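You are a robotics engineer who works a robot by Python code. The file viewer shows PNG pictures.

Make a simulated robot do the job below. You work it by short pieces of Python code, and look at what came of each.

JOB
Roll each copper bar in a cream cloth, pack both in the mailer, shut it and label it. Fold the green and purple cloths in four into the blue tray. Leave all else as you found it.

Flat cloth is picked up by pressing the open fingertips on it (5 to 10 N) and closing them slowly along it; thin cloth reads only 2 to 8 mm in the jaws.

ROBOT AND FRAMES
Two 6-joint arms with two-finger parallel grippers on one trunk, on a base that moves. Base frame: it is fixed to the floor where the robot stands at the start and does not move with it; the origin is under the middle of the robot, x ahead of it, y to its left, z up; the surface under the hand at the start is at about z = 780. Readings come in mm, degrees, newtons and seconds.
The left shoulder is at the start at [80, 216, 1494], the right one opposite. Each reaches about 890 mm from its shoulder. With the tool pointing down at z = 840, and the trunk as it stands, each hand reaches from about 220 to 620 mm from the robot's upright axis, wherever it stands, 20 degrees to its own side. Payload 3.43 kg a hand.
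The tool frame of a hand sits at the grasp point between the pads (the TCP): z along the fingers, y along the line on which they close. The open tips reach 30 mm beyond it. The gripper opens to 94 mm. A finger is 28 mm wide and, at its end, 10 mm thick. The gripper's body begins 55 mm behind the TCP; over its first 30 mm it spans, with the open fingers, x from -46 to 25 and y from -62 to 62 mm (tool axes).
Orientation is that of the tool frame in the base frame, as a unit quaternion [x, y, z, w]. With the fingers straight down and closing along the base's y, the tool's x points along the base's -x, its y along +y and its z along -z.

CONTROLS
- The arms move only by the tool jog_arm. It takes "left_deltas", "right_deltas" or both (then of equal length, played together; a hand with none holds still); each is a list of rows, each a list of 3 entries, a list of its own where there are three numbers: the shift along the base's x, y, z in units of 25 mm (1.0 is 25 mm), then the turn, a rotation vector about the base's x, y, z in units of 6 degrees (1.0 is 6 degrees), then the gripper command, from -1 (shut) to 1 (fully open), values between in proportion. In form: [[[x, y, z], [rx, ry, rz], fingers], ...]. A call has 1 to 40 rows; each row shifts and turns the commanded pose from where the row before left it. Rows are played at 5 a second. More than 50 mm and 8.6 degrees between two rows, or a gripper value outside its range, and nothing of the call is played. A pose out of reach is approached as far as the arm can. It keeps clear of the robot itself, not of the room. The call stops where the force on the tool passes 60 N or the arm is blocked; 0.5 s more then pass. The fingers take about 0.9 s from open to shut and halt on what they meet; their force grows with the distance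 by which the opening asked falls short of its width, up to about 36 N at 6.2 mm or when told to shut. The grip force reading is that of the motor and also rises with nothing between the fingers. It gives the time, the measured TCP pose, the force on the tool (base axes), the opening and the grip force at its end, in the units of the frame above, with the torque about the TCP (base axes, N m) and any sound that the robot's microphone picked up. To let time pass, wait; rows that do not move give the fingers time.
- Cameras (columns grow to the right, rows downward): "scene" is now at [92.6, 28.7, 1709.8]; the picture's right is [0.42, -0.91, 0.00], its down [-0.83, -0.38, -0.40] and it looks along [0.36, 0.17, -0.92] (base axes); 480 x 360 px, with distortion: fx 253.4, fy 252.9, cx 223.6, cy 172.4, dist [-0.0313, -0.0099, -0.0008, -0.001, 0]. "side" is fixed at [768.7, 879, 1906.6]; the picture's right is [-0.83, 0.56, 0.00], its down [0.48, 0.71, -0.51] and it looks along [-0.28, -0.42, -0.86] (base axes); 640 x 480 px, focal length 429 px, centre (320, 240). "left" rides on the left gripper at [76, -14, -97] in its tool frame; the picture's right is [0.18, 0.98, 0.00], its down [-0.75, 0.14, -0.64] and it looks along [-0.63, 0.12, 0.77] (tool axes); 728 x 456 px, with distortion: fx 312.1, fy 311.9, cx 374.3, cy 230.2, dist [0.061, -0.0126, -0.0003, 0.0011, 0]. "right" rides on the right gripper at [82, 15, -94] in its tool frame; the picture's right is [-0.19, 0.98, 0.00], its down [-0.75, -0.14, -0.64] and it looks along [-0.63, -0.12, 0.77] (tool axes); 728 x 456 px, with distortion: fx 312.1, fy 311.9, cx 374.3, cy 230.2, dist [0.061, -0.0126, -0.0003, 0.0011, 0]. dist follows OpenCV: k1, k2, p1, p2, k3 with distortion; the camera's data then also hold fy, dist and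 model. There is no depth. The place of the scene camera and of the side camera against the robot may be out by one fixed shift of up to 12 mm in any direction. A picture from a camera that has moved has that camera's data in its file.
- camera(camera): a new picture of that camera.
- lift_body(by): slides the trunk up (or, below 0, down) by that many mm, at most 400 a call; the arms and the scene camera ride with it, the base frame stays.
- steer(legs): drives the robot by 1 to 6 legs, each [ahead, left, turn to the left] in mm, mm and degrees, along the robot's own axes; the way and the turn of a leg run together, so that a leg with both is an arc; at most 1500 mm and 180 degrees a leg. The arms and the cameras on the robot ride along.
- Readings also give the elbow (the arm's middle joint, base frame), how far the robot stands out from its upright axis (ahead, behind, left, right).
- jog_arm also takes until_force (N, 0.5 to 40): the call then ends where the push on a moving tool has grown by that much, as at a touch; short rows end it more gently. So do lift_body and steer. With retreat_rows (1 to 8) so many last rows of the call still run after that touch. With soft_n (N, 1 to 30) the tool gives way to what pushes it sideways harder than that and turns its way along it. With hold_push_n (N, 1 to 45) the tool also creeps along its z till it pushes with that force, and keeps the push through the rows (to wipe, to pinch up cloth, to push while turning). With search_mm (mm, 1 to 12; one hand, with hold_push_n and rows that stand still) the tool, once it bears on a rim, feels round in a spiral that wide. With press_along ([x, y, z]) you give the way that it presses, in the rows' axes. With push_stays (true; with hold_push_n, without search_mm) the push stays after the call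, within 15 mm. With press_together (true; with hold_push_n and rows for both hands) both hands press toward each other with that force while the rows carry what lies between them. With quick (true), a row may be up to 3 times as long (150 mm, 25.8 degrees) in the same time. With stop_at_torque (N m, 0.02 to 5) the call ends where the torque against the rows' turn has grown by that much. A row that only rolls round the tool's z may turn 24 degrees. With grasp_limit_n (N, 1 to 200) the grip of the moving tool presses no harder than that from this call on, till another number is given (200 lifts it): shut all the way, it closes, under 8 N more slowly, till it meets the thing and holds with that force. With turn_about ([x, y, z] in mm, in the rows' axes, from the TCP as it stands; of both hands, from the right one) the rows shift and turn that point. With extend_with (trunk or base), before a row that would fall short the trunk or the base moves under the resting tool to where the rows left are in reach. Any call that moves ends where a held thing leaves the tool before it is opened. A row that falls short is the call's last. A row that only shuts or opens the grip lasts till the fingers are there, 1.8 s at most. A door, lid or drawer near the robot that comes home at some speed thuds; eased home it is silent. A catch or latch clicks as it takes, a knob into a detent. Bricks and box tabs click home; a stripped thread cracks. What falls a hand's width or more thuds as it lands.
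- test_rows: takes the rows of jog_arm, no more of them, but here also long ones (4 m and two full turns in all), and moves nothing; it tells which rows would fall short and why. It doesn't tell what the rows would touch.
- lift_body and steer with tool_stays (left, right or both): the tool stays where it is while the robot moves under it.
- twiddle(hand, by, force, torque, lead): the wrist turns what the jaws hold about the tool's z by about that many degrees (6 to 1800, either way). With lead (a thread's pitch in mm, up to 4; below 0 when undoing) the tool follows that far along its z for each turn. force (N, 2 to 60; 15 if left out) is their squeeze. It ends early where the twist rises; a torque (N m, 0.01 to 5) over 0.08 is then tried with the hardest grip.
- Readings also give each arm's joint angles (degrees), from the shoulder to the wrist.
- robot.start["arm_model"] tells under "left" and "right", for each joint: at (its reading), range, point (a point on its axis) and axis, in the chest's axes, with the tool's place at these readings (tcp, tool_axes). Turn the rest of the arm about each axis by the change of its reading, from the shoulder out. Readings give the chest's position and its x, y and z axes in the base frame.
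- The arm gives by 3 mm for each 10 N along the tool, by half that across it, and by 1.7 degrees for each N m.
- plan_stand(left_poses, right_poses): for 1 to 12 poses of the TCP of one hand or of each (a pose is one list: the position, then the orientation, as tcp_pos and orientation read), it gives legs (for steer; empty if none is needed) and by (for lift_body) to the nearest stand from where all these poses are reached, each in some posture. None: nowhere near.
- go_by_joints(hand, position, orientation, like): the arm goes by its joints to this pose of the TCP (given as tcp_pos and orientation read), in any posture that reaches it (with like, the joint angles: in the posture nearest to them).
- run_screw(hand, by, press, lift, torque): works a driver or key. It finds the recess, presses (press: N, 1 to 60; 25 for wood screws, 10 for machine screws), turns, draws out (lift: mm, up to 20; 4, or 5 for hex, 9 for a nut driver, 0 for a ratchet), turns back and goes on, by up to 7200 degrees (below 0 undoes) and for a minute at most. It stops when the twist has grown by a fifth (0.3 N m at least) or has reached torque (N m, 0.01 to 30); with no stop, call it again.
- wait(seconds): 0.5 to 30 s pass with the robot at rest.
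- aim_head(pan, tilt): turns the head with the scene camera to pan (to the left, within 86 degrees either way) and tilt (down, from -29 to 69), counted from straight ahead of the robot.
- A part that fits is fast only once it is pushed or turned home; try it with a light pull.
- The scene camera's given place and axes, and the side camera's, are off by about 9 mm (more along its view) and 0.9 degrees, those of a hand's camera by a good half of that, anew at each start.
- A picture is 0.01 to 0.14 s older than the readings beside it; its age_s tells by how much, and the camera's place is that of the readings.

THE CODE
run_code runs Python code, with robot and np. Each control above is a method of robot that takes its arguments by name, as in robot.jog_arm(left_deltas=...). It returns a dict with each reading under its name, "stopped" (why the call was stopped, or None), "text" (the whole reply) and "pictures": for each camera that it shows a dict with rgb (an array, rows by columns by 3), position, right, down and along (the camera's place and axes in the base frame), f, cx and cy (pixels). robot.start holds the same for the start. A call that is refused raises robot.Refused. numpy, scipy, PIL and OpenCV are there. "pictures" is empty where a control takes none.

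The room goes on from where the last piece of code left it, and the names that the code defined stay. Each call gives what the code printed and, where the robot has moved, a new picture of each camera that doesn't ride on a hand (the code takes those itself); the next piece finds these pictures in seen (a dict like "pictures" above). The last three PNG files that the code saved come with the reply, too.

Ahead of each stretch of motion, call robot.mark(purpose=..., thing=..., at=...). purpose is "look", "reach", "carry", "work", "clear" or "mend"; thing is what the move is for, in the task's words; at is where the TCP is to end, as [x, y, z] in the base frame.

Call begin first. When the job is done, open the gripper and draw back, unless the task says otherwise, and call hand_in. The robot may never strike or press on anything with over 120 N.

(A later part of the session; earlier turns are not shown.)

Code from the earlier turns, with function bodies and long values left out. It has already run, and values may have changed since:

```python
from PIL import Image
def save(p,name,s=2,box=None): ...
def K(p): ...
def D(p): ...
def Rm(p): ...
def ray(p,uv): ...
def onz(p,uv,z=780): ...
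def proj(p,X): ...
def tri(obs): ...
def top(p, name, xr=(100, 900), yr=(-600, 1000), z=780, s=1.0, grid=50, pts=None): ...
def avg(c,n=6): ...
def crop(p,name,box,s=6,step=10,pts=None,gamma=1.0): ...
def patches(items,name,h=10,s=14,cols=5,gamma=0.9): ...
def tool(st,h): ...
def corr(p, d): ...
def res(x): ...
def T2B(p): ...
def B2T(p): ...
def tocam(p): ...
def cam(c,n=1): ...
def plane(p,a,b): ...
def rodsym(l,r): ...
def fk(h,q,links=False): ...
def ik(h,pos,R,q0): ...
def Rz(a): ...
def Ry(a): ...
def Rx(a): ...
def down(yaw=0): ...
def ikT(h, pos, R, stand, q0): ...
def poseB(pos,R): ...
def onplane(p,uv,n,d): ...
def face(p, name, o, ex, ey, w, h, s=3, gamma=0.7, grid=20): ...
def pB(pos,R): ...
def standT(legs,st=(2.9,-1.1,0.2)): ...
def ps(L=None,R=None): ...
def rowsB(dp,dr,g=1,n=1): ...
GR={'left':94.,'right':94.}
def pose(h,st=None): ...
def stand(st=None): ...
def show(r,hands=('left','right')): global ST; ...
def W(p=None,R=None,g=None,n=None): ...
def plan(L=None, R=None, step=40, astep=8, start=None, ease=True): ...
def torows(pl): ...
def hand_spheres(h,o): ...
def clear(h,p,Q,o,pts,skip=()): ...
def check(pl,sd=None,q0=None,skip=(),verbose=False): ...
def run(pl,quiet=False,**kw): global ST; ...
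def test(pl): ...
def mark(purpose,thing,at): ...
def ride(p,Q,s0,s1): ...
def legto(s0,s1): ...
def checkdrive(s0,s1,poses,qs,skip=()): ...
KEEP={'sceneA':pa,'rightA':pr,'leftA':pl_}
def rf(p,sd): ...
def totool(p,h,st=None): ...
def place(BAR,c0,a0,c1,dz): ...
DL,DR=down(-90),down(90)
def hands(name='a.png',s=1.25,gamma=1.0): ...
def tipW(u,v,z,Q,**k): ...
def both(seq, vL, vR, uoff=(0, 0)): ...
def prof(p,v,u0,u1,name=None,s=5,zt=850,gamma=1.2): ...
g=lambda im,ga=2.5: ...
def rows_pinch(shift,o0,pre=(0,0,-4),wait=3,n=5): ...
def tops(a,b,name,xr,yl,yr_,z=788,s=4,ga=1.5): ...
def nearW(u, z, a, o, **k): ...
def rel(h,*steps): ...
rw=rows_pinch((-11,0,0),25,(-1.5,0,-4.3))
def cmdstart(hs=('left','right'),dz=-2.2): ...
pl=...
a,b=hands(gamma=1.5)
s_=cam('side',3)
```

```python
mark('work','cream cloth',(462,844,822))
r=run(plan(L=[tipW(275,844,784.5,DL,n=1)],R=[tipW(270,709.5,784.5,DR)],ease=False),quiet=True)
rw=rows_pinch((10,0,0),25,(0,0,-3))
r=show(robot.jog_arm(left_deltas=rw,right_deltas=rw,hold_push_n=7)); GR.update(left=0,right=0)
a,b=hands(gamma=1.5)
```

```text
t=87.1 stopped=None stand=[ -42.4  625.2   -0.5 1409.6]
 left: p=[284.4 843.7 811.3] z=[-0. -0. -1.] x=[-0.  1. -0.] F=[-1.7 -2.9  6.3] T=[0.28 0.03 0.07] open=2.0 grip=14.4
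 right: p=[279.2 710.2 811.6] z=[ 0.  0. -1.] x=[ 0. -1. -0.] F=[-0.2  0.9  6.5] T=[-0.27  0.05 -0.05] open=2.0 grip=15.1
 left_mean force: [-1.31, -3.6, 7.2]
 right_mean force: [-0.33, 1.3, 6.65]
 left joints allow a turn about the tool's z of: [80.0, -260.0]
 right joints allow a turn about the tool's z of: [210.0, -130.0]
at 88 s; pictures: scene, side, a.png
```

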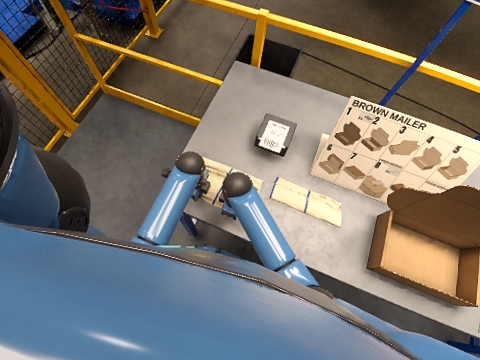

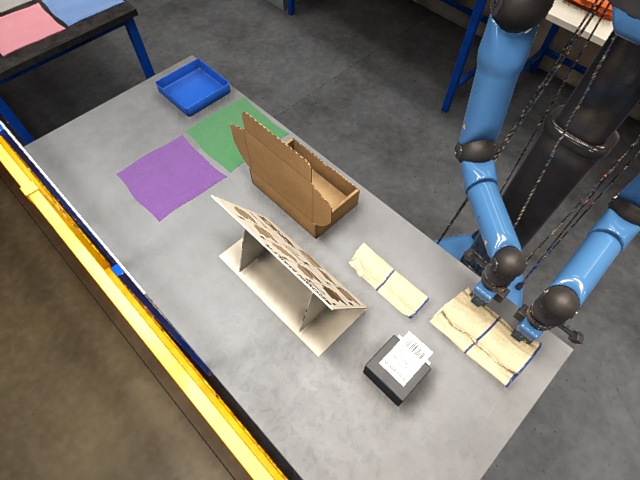

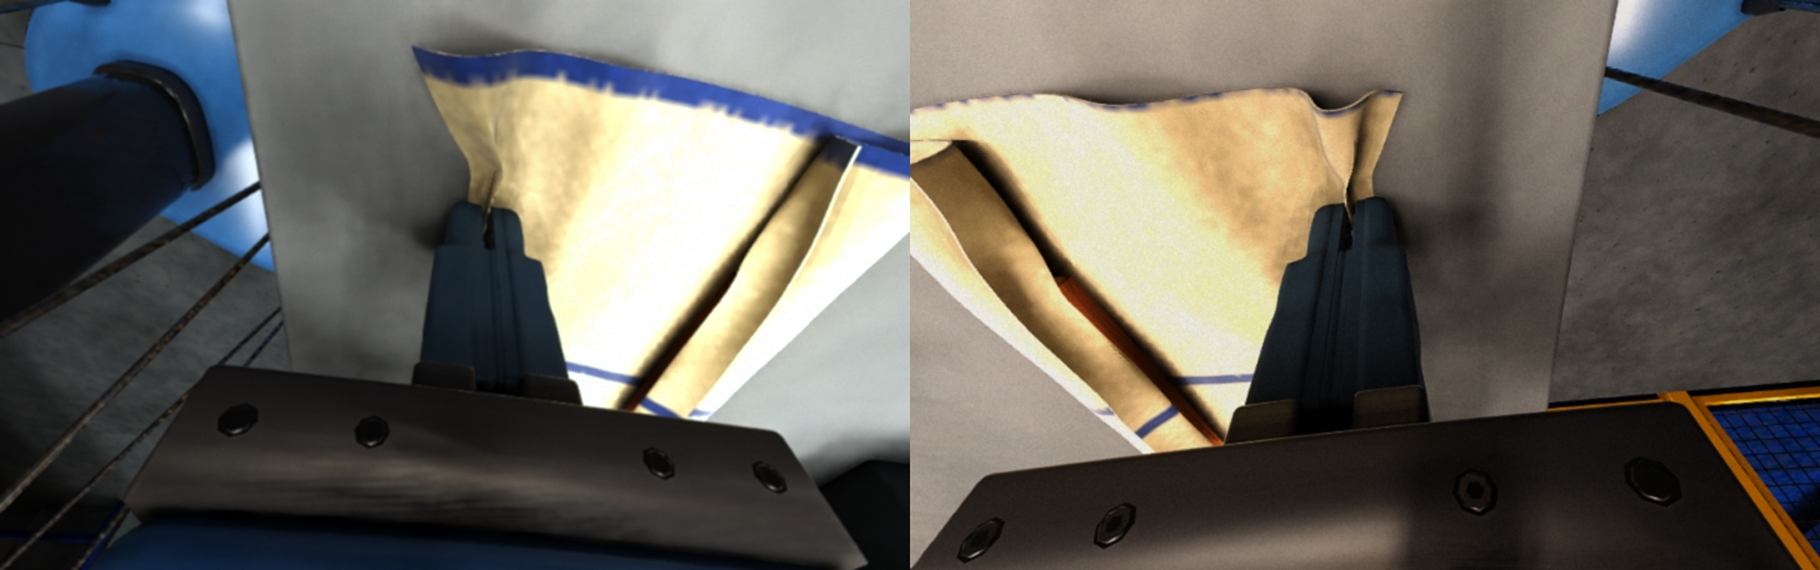

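```python
pl=plan(**both([(296,812,0,dict(n=1.5)),(338,852,0,dict(n=1.5)),(392,868,0,dict(n=1.5)),(442,840,0,dict(n=1.5)),(464,795,0,dict(n=2))],844,710,(0,3)),start=cmdstart())
check(pl); test(pl)
r=run(pl)
a,b=hands(gamma=1.5); tops(a,b,'b.png',(340,510),(750,920),(630,800),z=790)
```

```text
rows 10 clear {'left': (81, 'table', 'hand', 0), 'right': (18, 'label', 'finger', 10)} ik err {'left': 0, 'right': 0} jump {'left': 9, 'right': 10} hands apart (34, 0) q end {'left': [1.0, 11.0, 0.0, 80.0, 0.0, -91.0, -91.0], 'right': [-35.0, 31.0, 0.0, 49.0, 0.0, -81.0, -55.0]}
every row is in reach
t=90.0 stopped=None stand=[ -40.8  625.6   -0.5 1409.7]
 left: p=[464.9 843.9 824.5] z=[-0. -0. -1.] x=[-0.  1. -0.] F=[-1.7 -2.4  3.2] T=[ 0.27 -0.16  0.15] open=2.0 grip=13.9
 right: p=[467.7 709.3 823.9] z=[-0. -0. -1.] x=[-0. -1.  0.] F=[ 2.3  1.5 -0.5] T=[-0.33  0.19 -0.05] open=2.0 grip=14.2
 left joints allow a turn about the tool's z of: [80.0, -260.0]
 right joints allow a turn about the tool's z of: [220.0, -110.0]
at 90 s; pictures: scene, side, a.png, b.png
```

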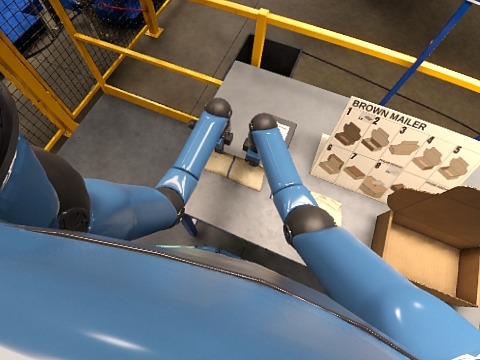

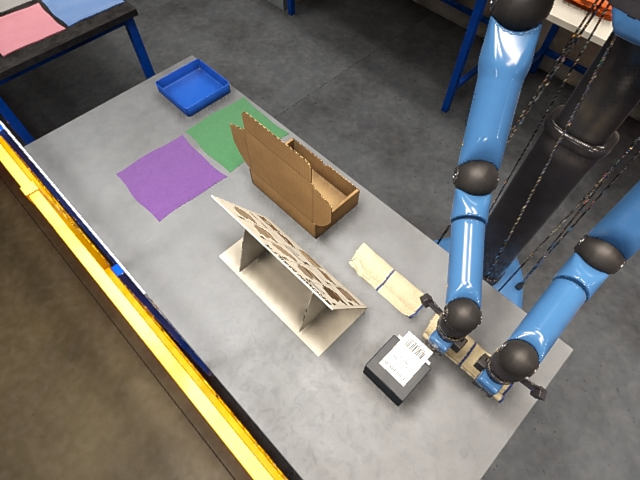

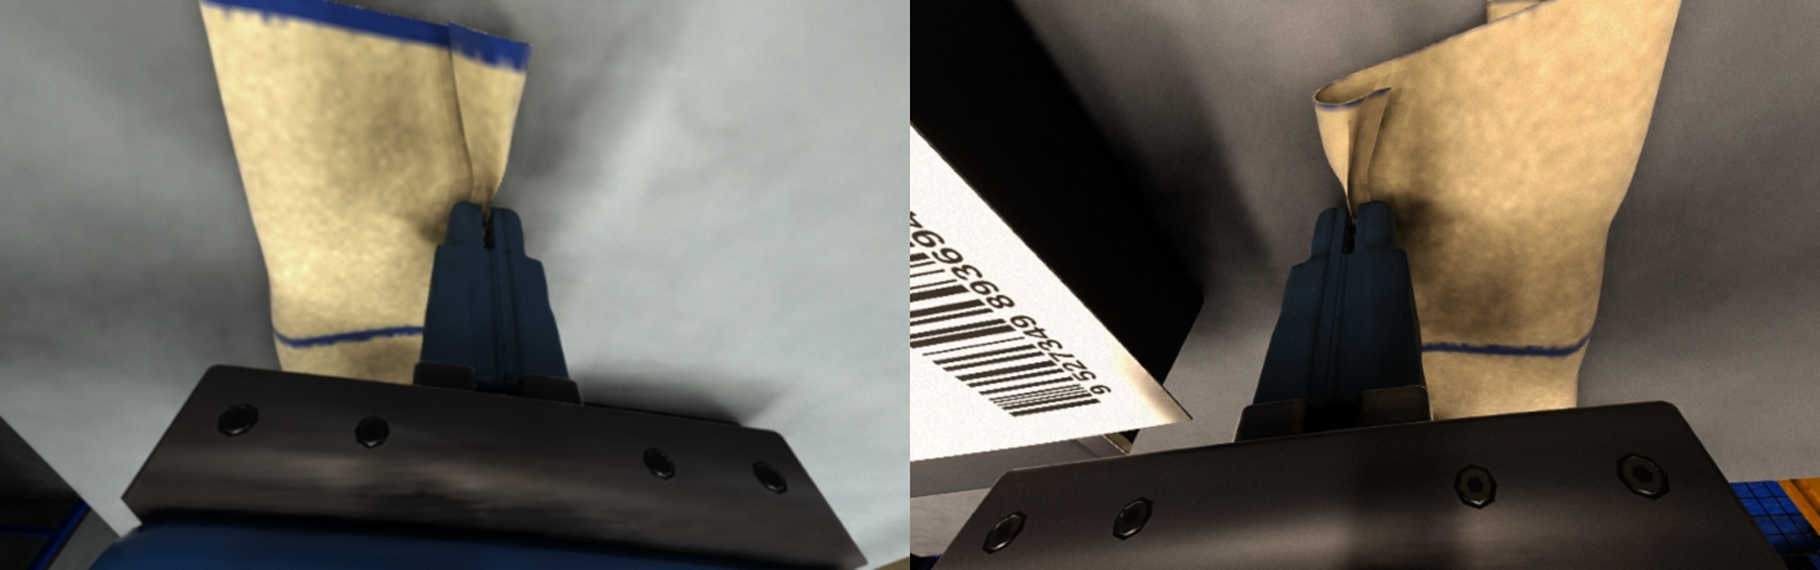

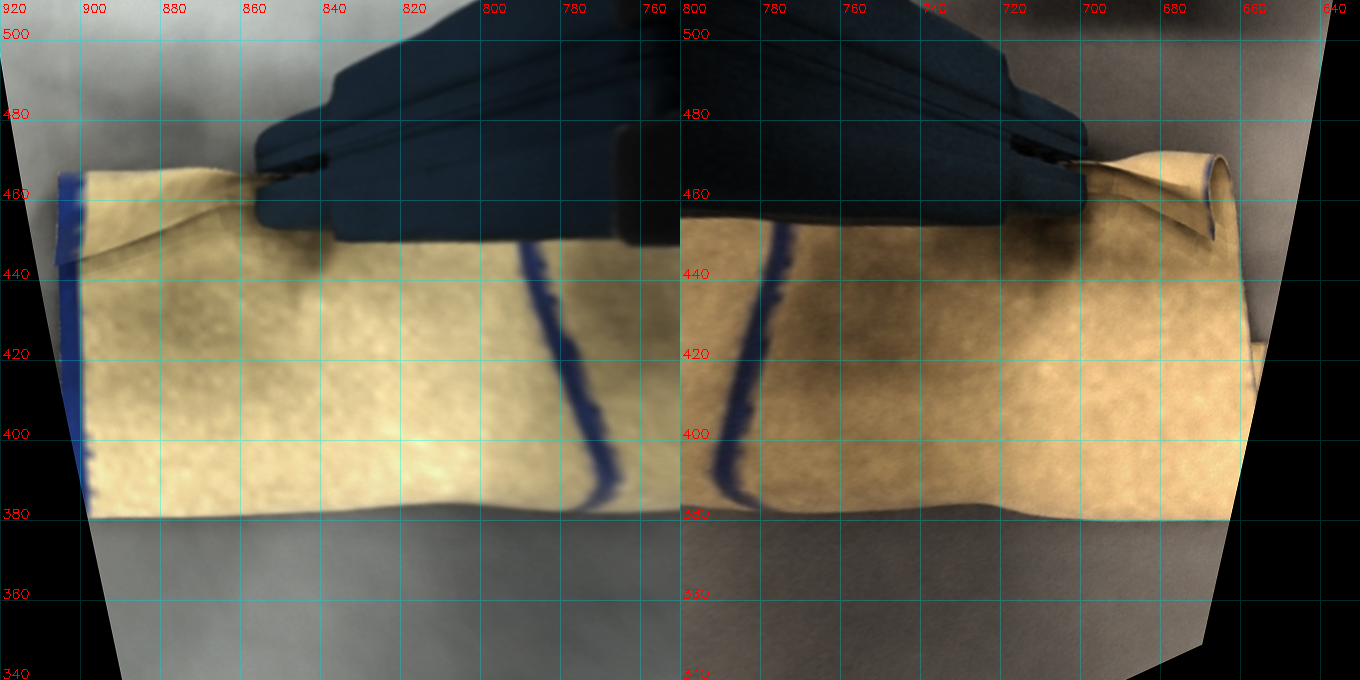

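```python
r=run(plan(**both([(463,796,0,dict(g=20,n=1.2))],844,709.5,(0,3)),ease=False),quiet=True)
pl=plan(L=[tipW(462,840,815,DL,n=1.5),tipW(430,805,825,DL,g=50),tipW(403,778,815,DL,g=62,n=2)],R=[tipW(462,704,817,DR),tipW(420,580,830,DR,g=50),tipW(392,486,815,DR,g=62)])
check(pl); test(pl)
mark('reach','rolled copper bars',pl['left'][0][-1])
r=run(pl)
a,b=hands(gamma=1.5); tops(a,b,'b.png',(340,510),(680,880),(380,580),z=788)
s_=cam('side',3); crop(s_,'c.png',(340,230,540,410),s=6,gamma=1.8)
```

```text
rows 10 clear {'left': (76, 'label', 'finger', 10), 'right': (10, 'label', 'finger', 0)} ik err {'left': 0, 'right': 0} jump {'left': 2, 'right': 9} hands apart (36, 2) q end {'left': [-9.0, 2.0, 0.0, 95.0, 0.0, -97.0, -80.0], 'right': [-13.0, 1.0, 0.0, 96.0, 0.0, -97.0, -78.0]}
every row is in reach
t=94.0 stopped=None stand=[ -40.9  625.5   -0.5 1409.7]
 left: p=[402.8 777.4 845.3] z=[ 0.    0.01 -1.  ] x=[0.   1.   0.01] F=[-0.2 -3.1  1. ] T=[0.33 0.07 0.11] open=62.3 grip=0.0
 right: p=[391.9 486.  844.7] z=[-0. -0. -1.] x=[-0. -1.  0.] F=[ 3.8  2.4 -0.9] T=[-0.34  0.43  0.06] open=62.0 grip=0.1
 left joints allow a turn about the tool's z of: [90.0, -250.0]
 right joints allow a turn about the tool's z of: [250.0, -90.0]
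at 94 s; pictures: scene, side, a.png, b.png, c.png
```

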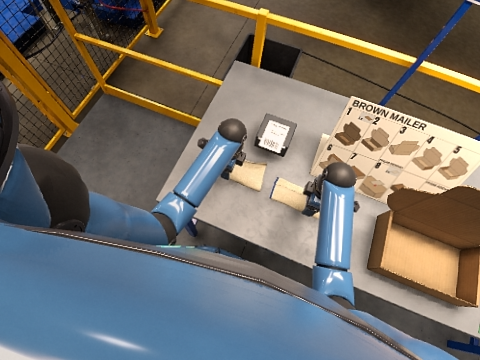

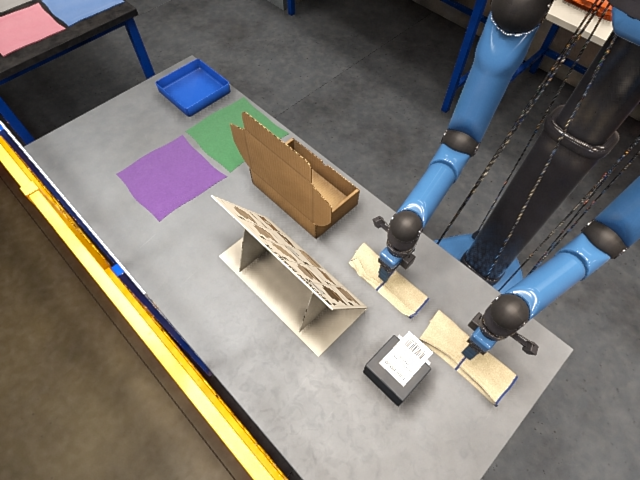

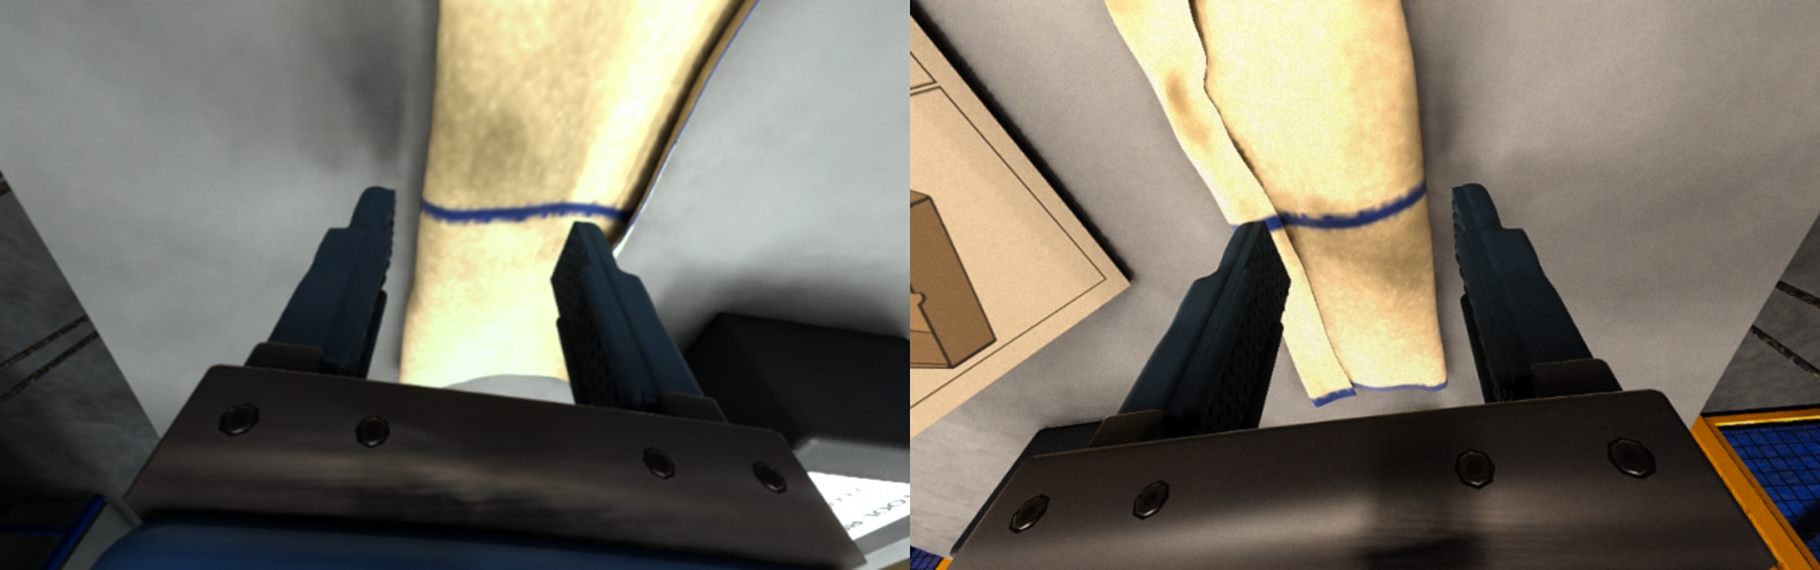

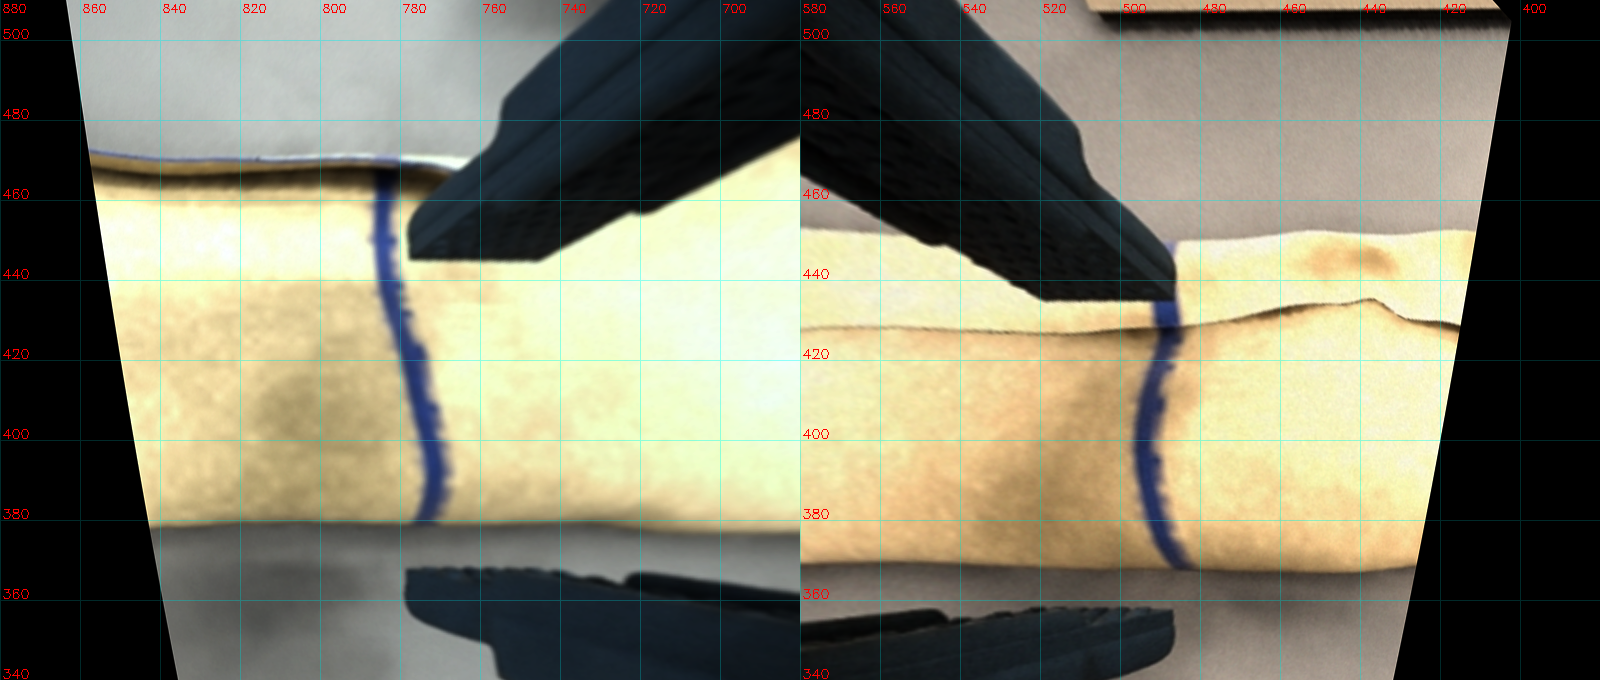

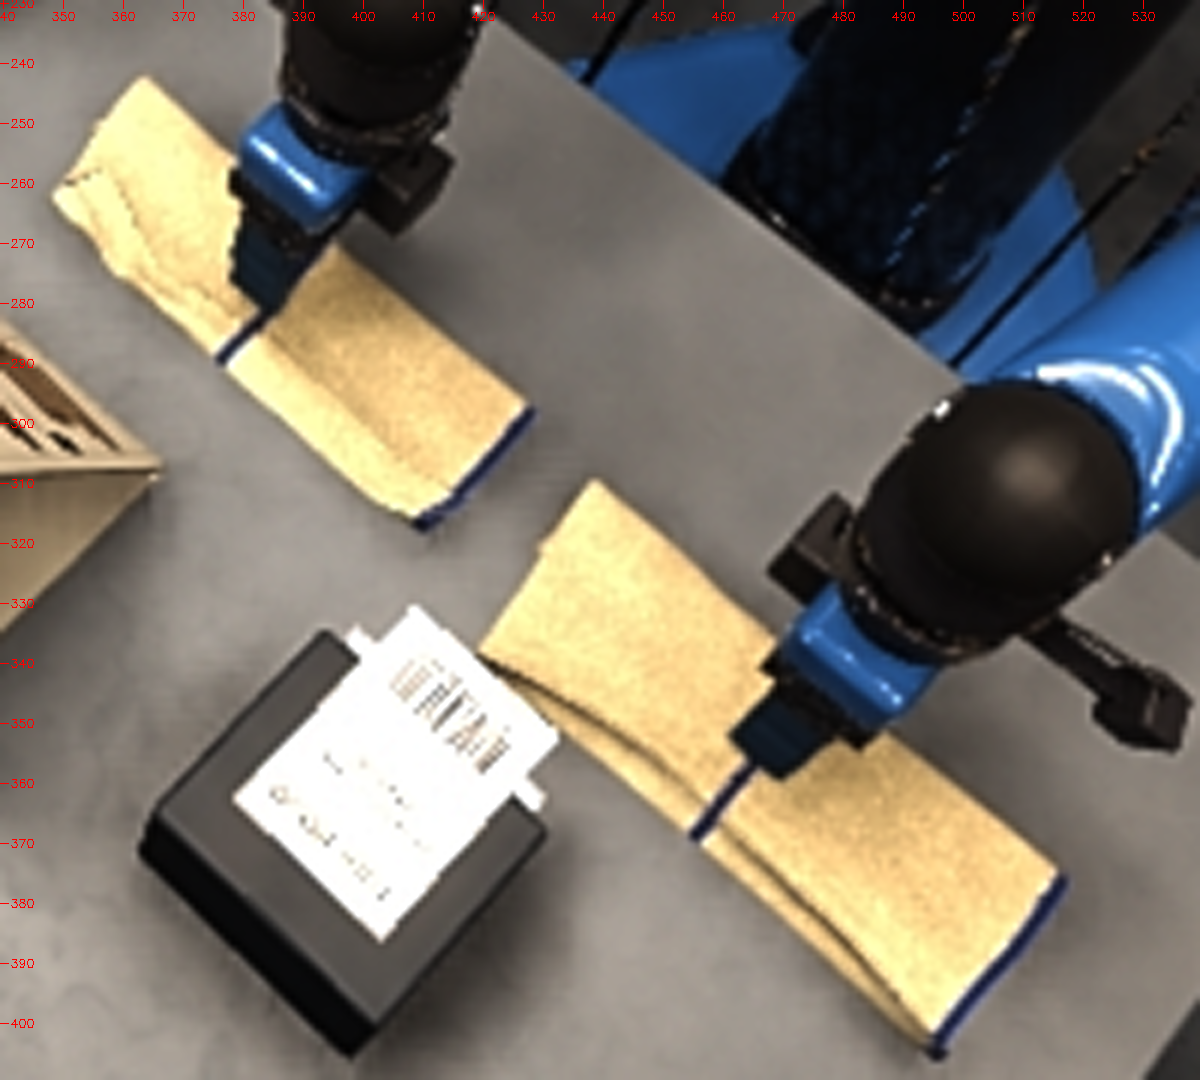

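```python
pl=plan(L=[tipW(402,777.5,783,DL,n=3),W(g=40,n=1),W(g=0,n=1),W(n=1)],R=[tipW(391,486,783,DR),W(g=40),W(g=0),W()],ease=False)
r=run(pl)
a,b=hands(gamma=1.5)
```

```text
t=101.7 stopped=None stand=[ -40.9  625.6   -0.5 1409.7]
 left: p=[401.5 777.7 812.6] z=[-0. -0. -1.] x=[-0.  1. -0.] F=[ 1.  -1.9 -2.1] T=[0.4  0.17 0.07] open=32.1 grip=35.2
 right: p=[391.6 486.3 813.4] z=[-0. -0. -1.] x=[ 0.01 -1.    0.  ] F=[1.2 1.3 0.3] T=[-0.17  0.04 -0.01] open=32.5 grip=35.0
 left_mean force: [0.89, -1.82, -1.06]
 right_mean force: [1.33, 1.18, -0.32]
 left joints allow a turn about the tool's z of: [90.0, -250.0]
 right joints allow a turn about the tool's z of: [250.0, -90.0]
at 102 s; pictures: scene, side, a.png
```

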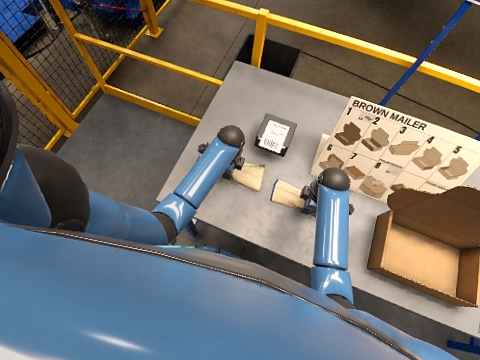

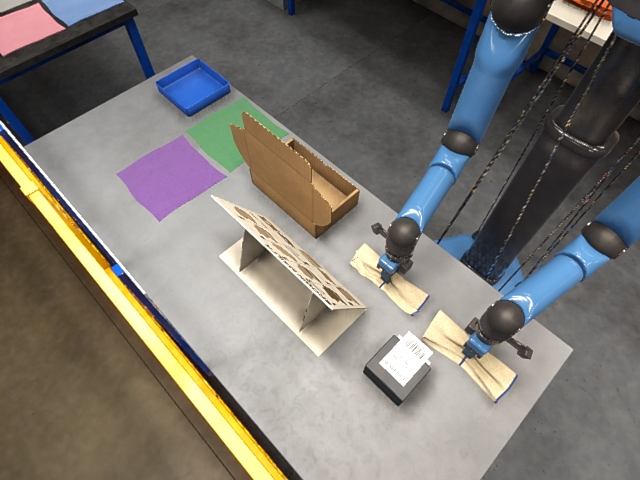

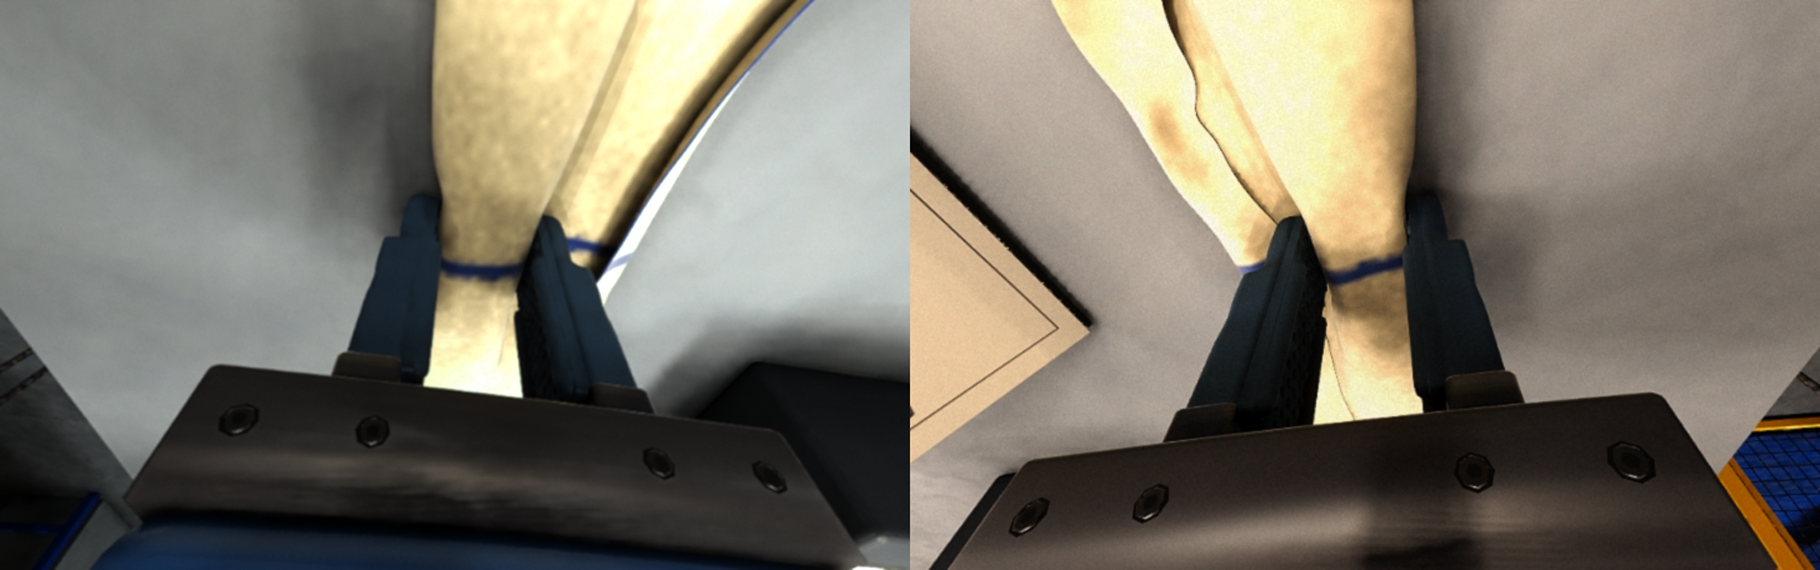

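```python
pl=plan(L=[tipW(402,778,830,DL,n=2.5),tipW(375,850,900,Ry(-8)@DL),tipW(350,915,930,Ry(-15)@DL)],R=[tipW(391,486,830,DR),tipW(370,558,900,Ry(-8)@DR),tipW(350,625,930,Ry(-15)@DR)],step=35)
q=check(pl); test(pl)
mark('carry','rolled copper bars',pl['right'][0][-1])
r=run(pl)
a,b=hands(gamma=1.5)
s_=cam('side',3); crop(s_,'c.png',(400,220,640,420),s=5,gamma=1.8)
sD=np.array([-40,99,0,stand()[3]])
checkdrive(stand(),sD,{h:pose(h) for h in ('left','right')},q)
```

```text
rows 10 clear {'left': (65, 'label', 'hand', 0), 'right': (84, 'card1', 'hand', 0)} ik err {'left': 0, 'right': 0} jump {'left': 7, 'right': 6} hands apart (190, 10) q end {'left': [17.0, -12.0, 0.0, 129.0, 4.0, -102.0, -105.0], 'right': [-41.0, -1.0, 0.0, 118.0, -10.0, -105.0, -53.0]}
every row is in reach
t=104.3 stopped=None stand=[ -40.3  625.5   -0.5 1409.6]
 left: p=[342.4 915.  960.3] z=[ 0.26  0.   -0.97] x=[-0.  1.  0.] F=[-0.2 -4.7 -2.9] T=[0.65 0.02 0.19] open=32.1 grip=34.6
 right: p=[342.5 625.3 958.7] z=[ 0.26  0.   -0.97] x=[-0.01 -1.   -0.  ] F=[ 2.7  0.5 -4.2] T=[-0.01  0.29  0.01] open=32.3 grip=34.3
 left joints allow a turn about the tool's z of: [60.0, -270.0]
 right joints allow a turn about the tool's z of: [220.0, -120.0]
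leg [   2.6 -526.5    0.5] {'left': (98, 'wings', 'hand', np.float64(1.0)), 'right': (66, 'lid', 'hand', np.float64(0.83))}
at 105 s; pictures: scene, side, a.png, c.png
```

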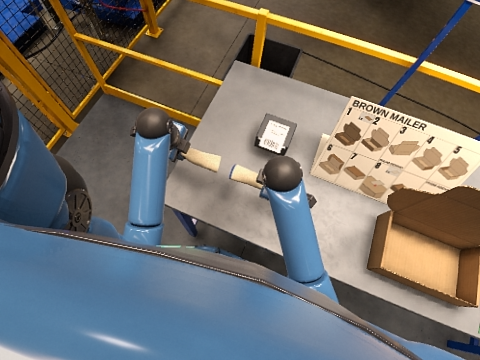

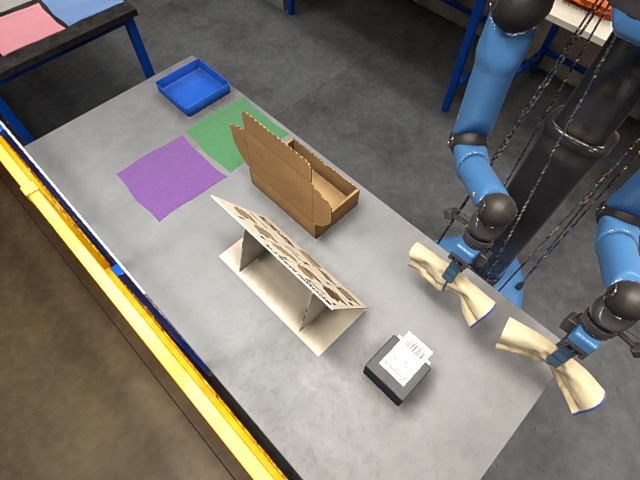

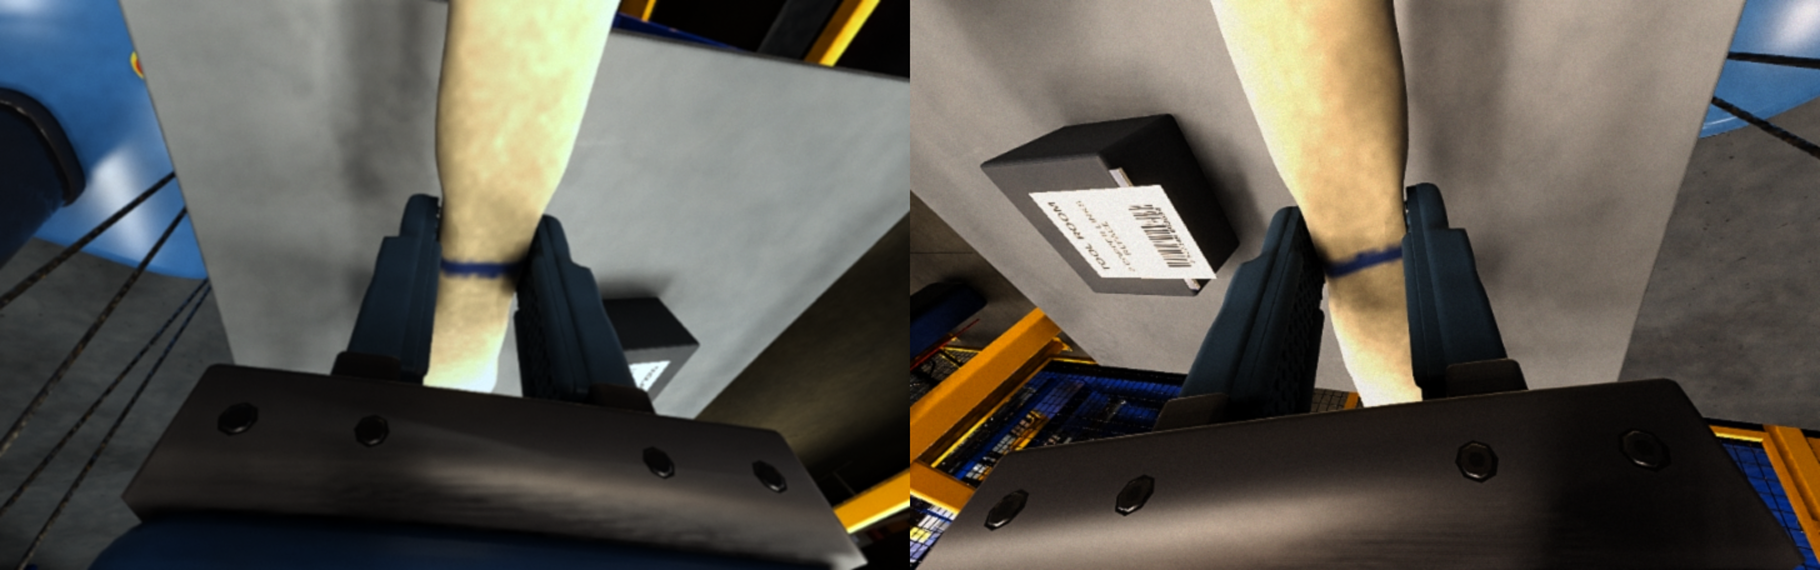

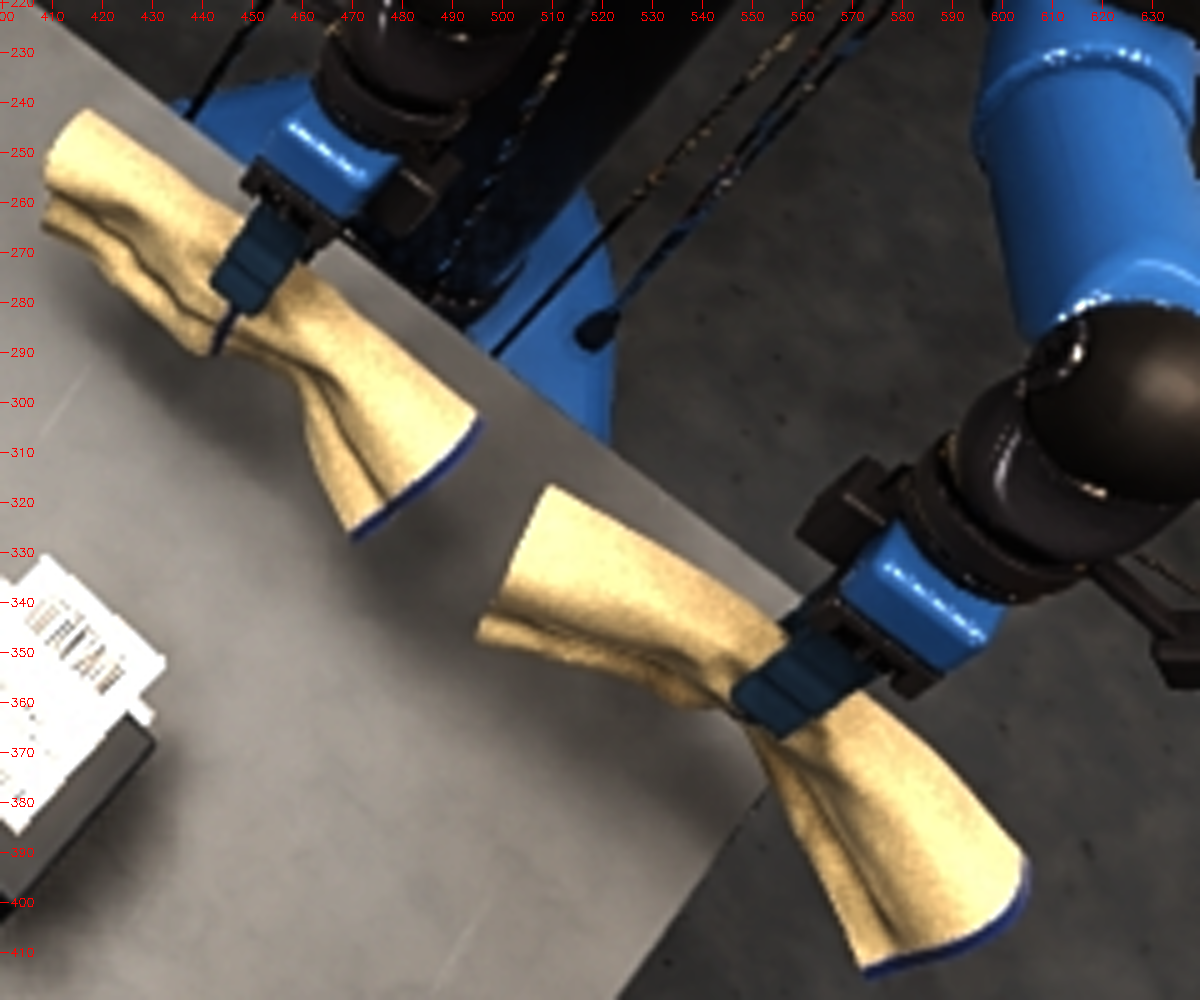

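```python
sc=cam('scene',3)
for nm,uv in [('1 mid',(442.5,290)),('1 left',(470,327)),('1 right',(408,265)),('2 left',(572,413)),('2 right',(495,347))]:
    print(nm,[onplane(s_,uv,(1,0,0),u).round(0) for u in (360,370,380)])
print(onz(s_,[(416.5,241.5),(496,304),(509.5,316.5),(605,393)],930).round(0))
Image.fromarray(np.hstack([crop(a,None,(280,0,560,320),s=2.5,step=0),crop(b,None,(200,0,480,320),s=2.5,step=0)])).save('a.png')
crop(sc,'b.png',(150,120,310,220),s=8,gamma=1.5)
```

```text
1 mid [array([360., 628., 862.]), array([370., 630., 880.]), array([380., 632., 899.])]
1 left [array([360., 740., 799.]), array([370., 739., 819.]), array([380., 739., 838.])]
1 right [array([360., 514., 848.]), array([370., 518., 866.]), array([380., 522., 885.])]
2 left [array([ 360., 1041.,  795.]), array([ 370., 1036.,  814.]), array([ 380., 1030.,  834.])]
2 right [array([360., 817., 803.]), array([370., 815., 822.]), array([380., 814., 842.])]
[[ 334.  502.  930.]
 [ 334.  748.  930.]
 [ 338.  789.  930.]
 [ 340. 1033.  930.]]
at 105 s; pictures: a.png, b.png
```

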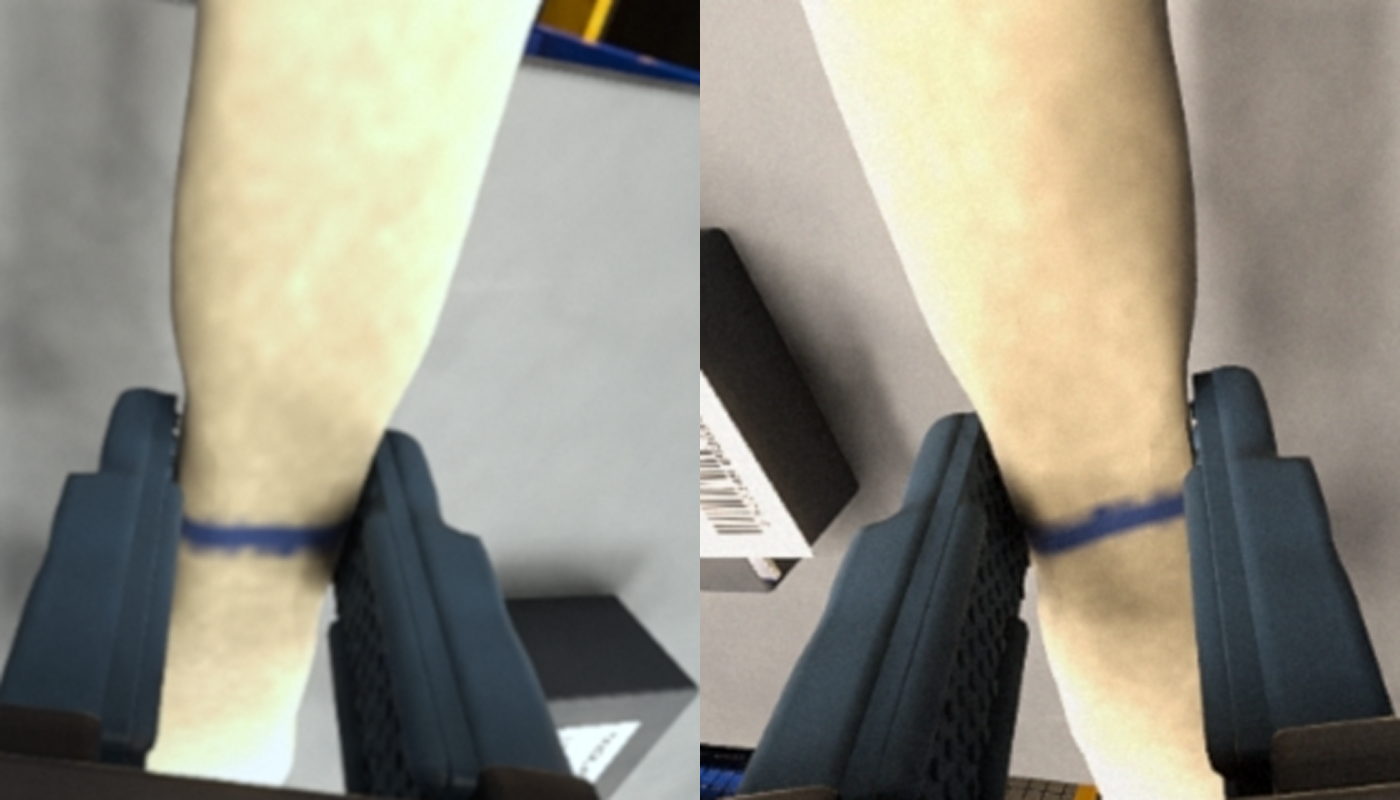

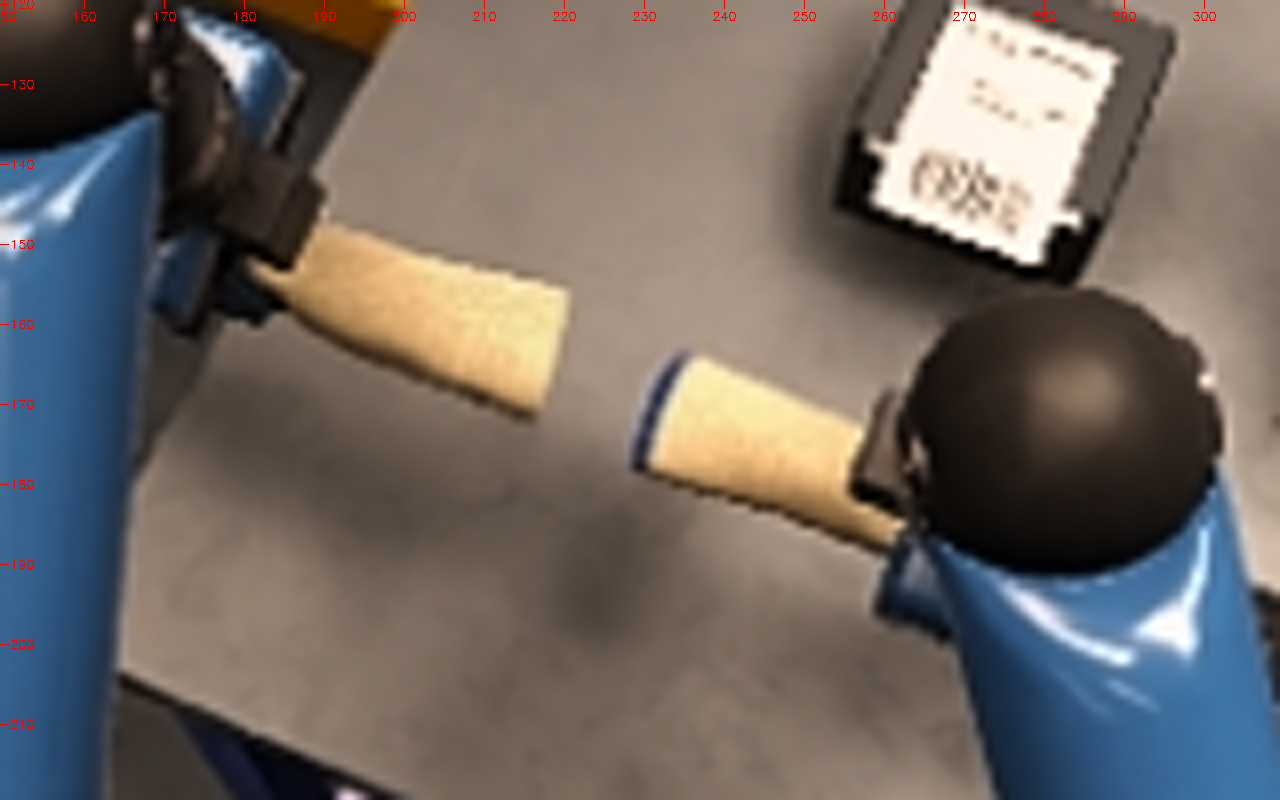

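```python
mark('carry','rolled copper bars',(342,99,1003))
r=robot.lift_body(by=45.0); ST=r
r=show(robot.steer(legs=[legto(stand(),sD)]))
a,b=hands(gamma=1.0)
sc=cam('scene',3); s_=cam('side',3); KEEP['sceneD']=sc; KEEP['rightD']=b; KEEP['leftD']=a
tops(b,s_,'b.png',(240,500),(-90,290),(-90,290),z=860,s=2.3,ga=.8)
```

```text
t=109.7 stopped=None stand=[ -42.2   99.6   -0.5 1454.8]
 left: p=[ 340.6  389.2 1005.5] z=[ 0.26  0.   -0.97] x=[-0.  1.  0.] F=[-0.5 -3.1 -6.1] T=[ 0.43 -0.05  0.1 ] open=32.1 grip=34.6
 right: p=[ 340.3   99.6 1004. ] z=[ 0.26  0.   -0.97] x=[-0.01 -1.   -0.  ] F=[ 3.2  1.2 -5.7] T=[-0.1   0.24 -0.06] open=32.3 grip=34.3
at 110 s; pictures: scene, side, a.png, b.png
```

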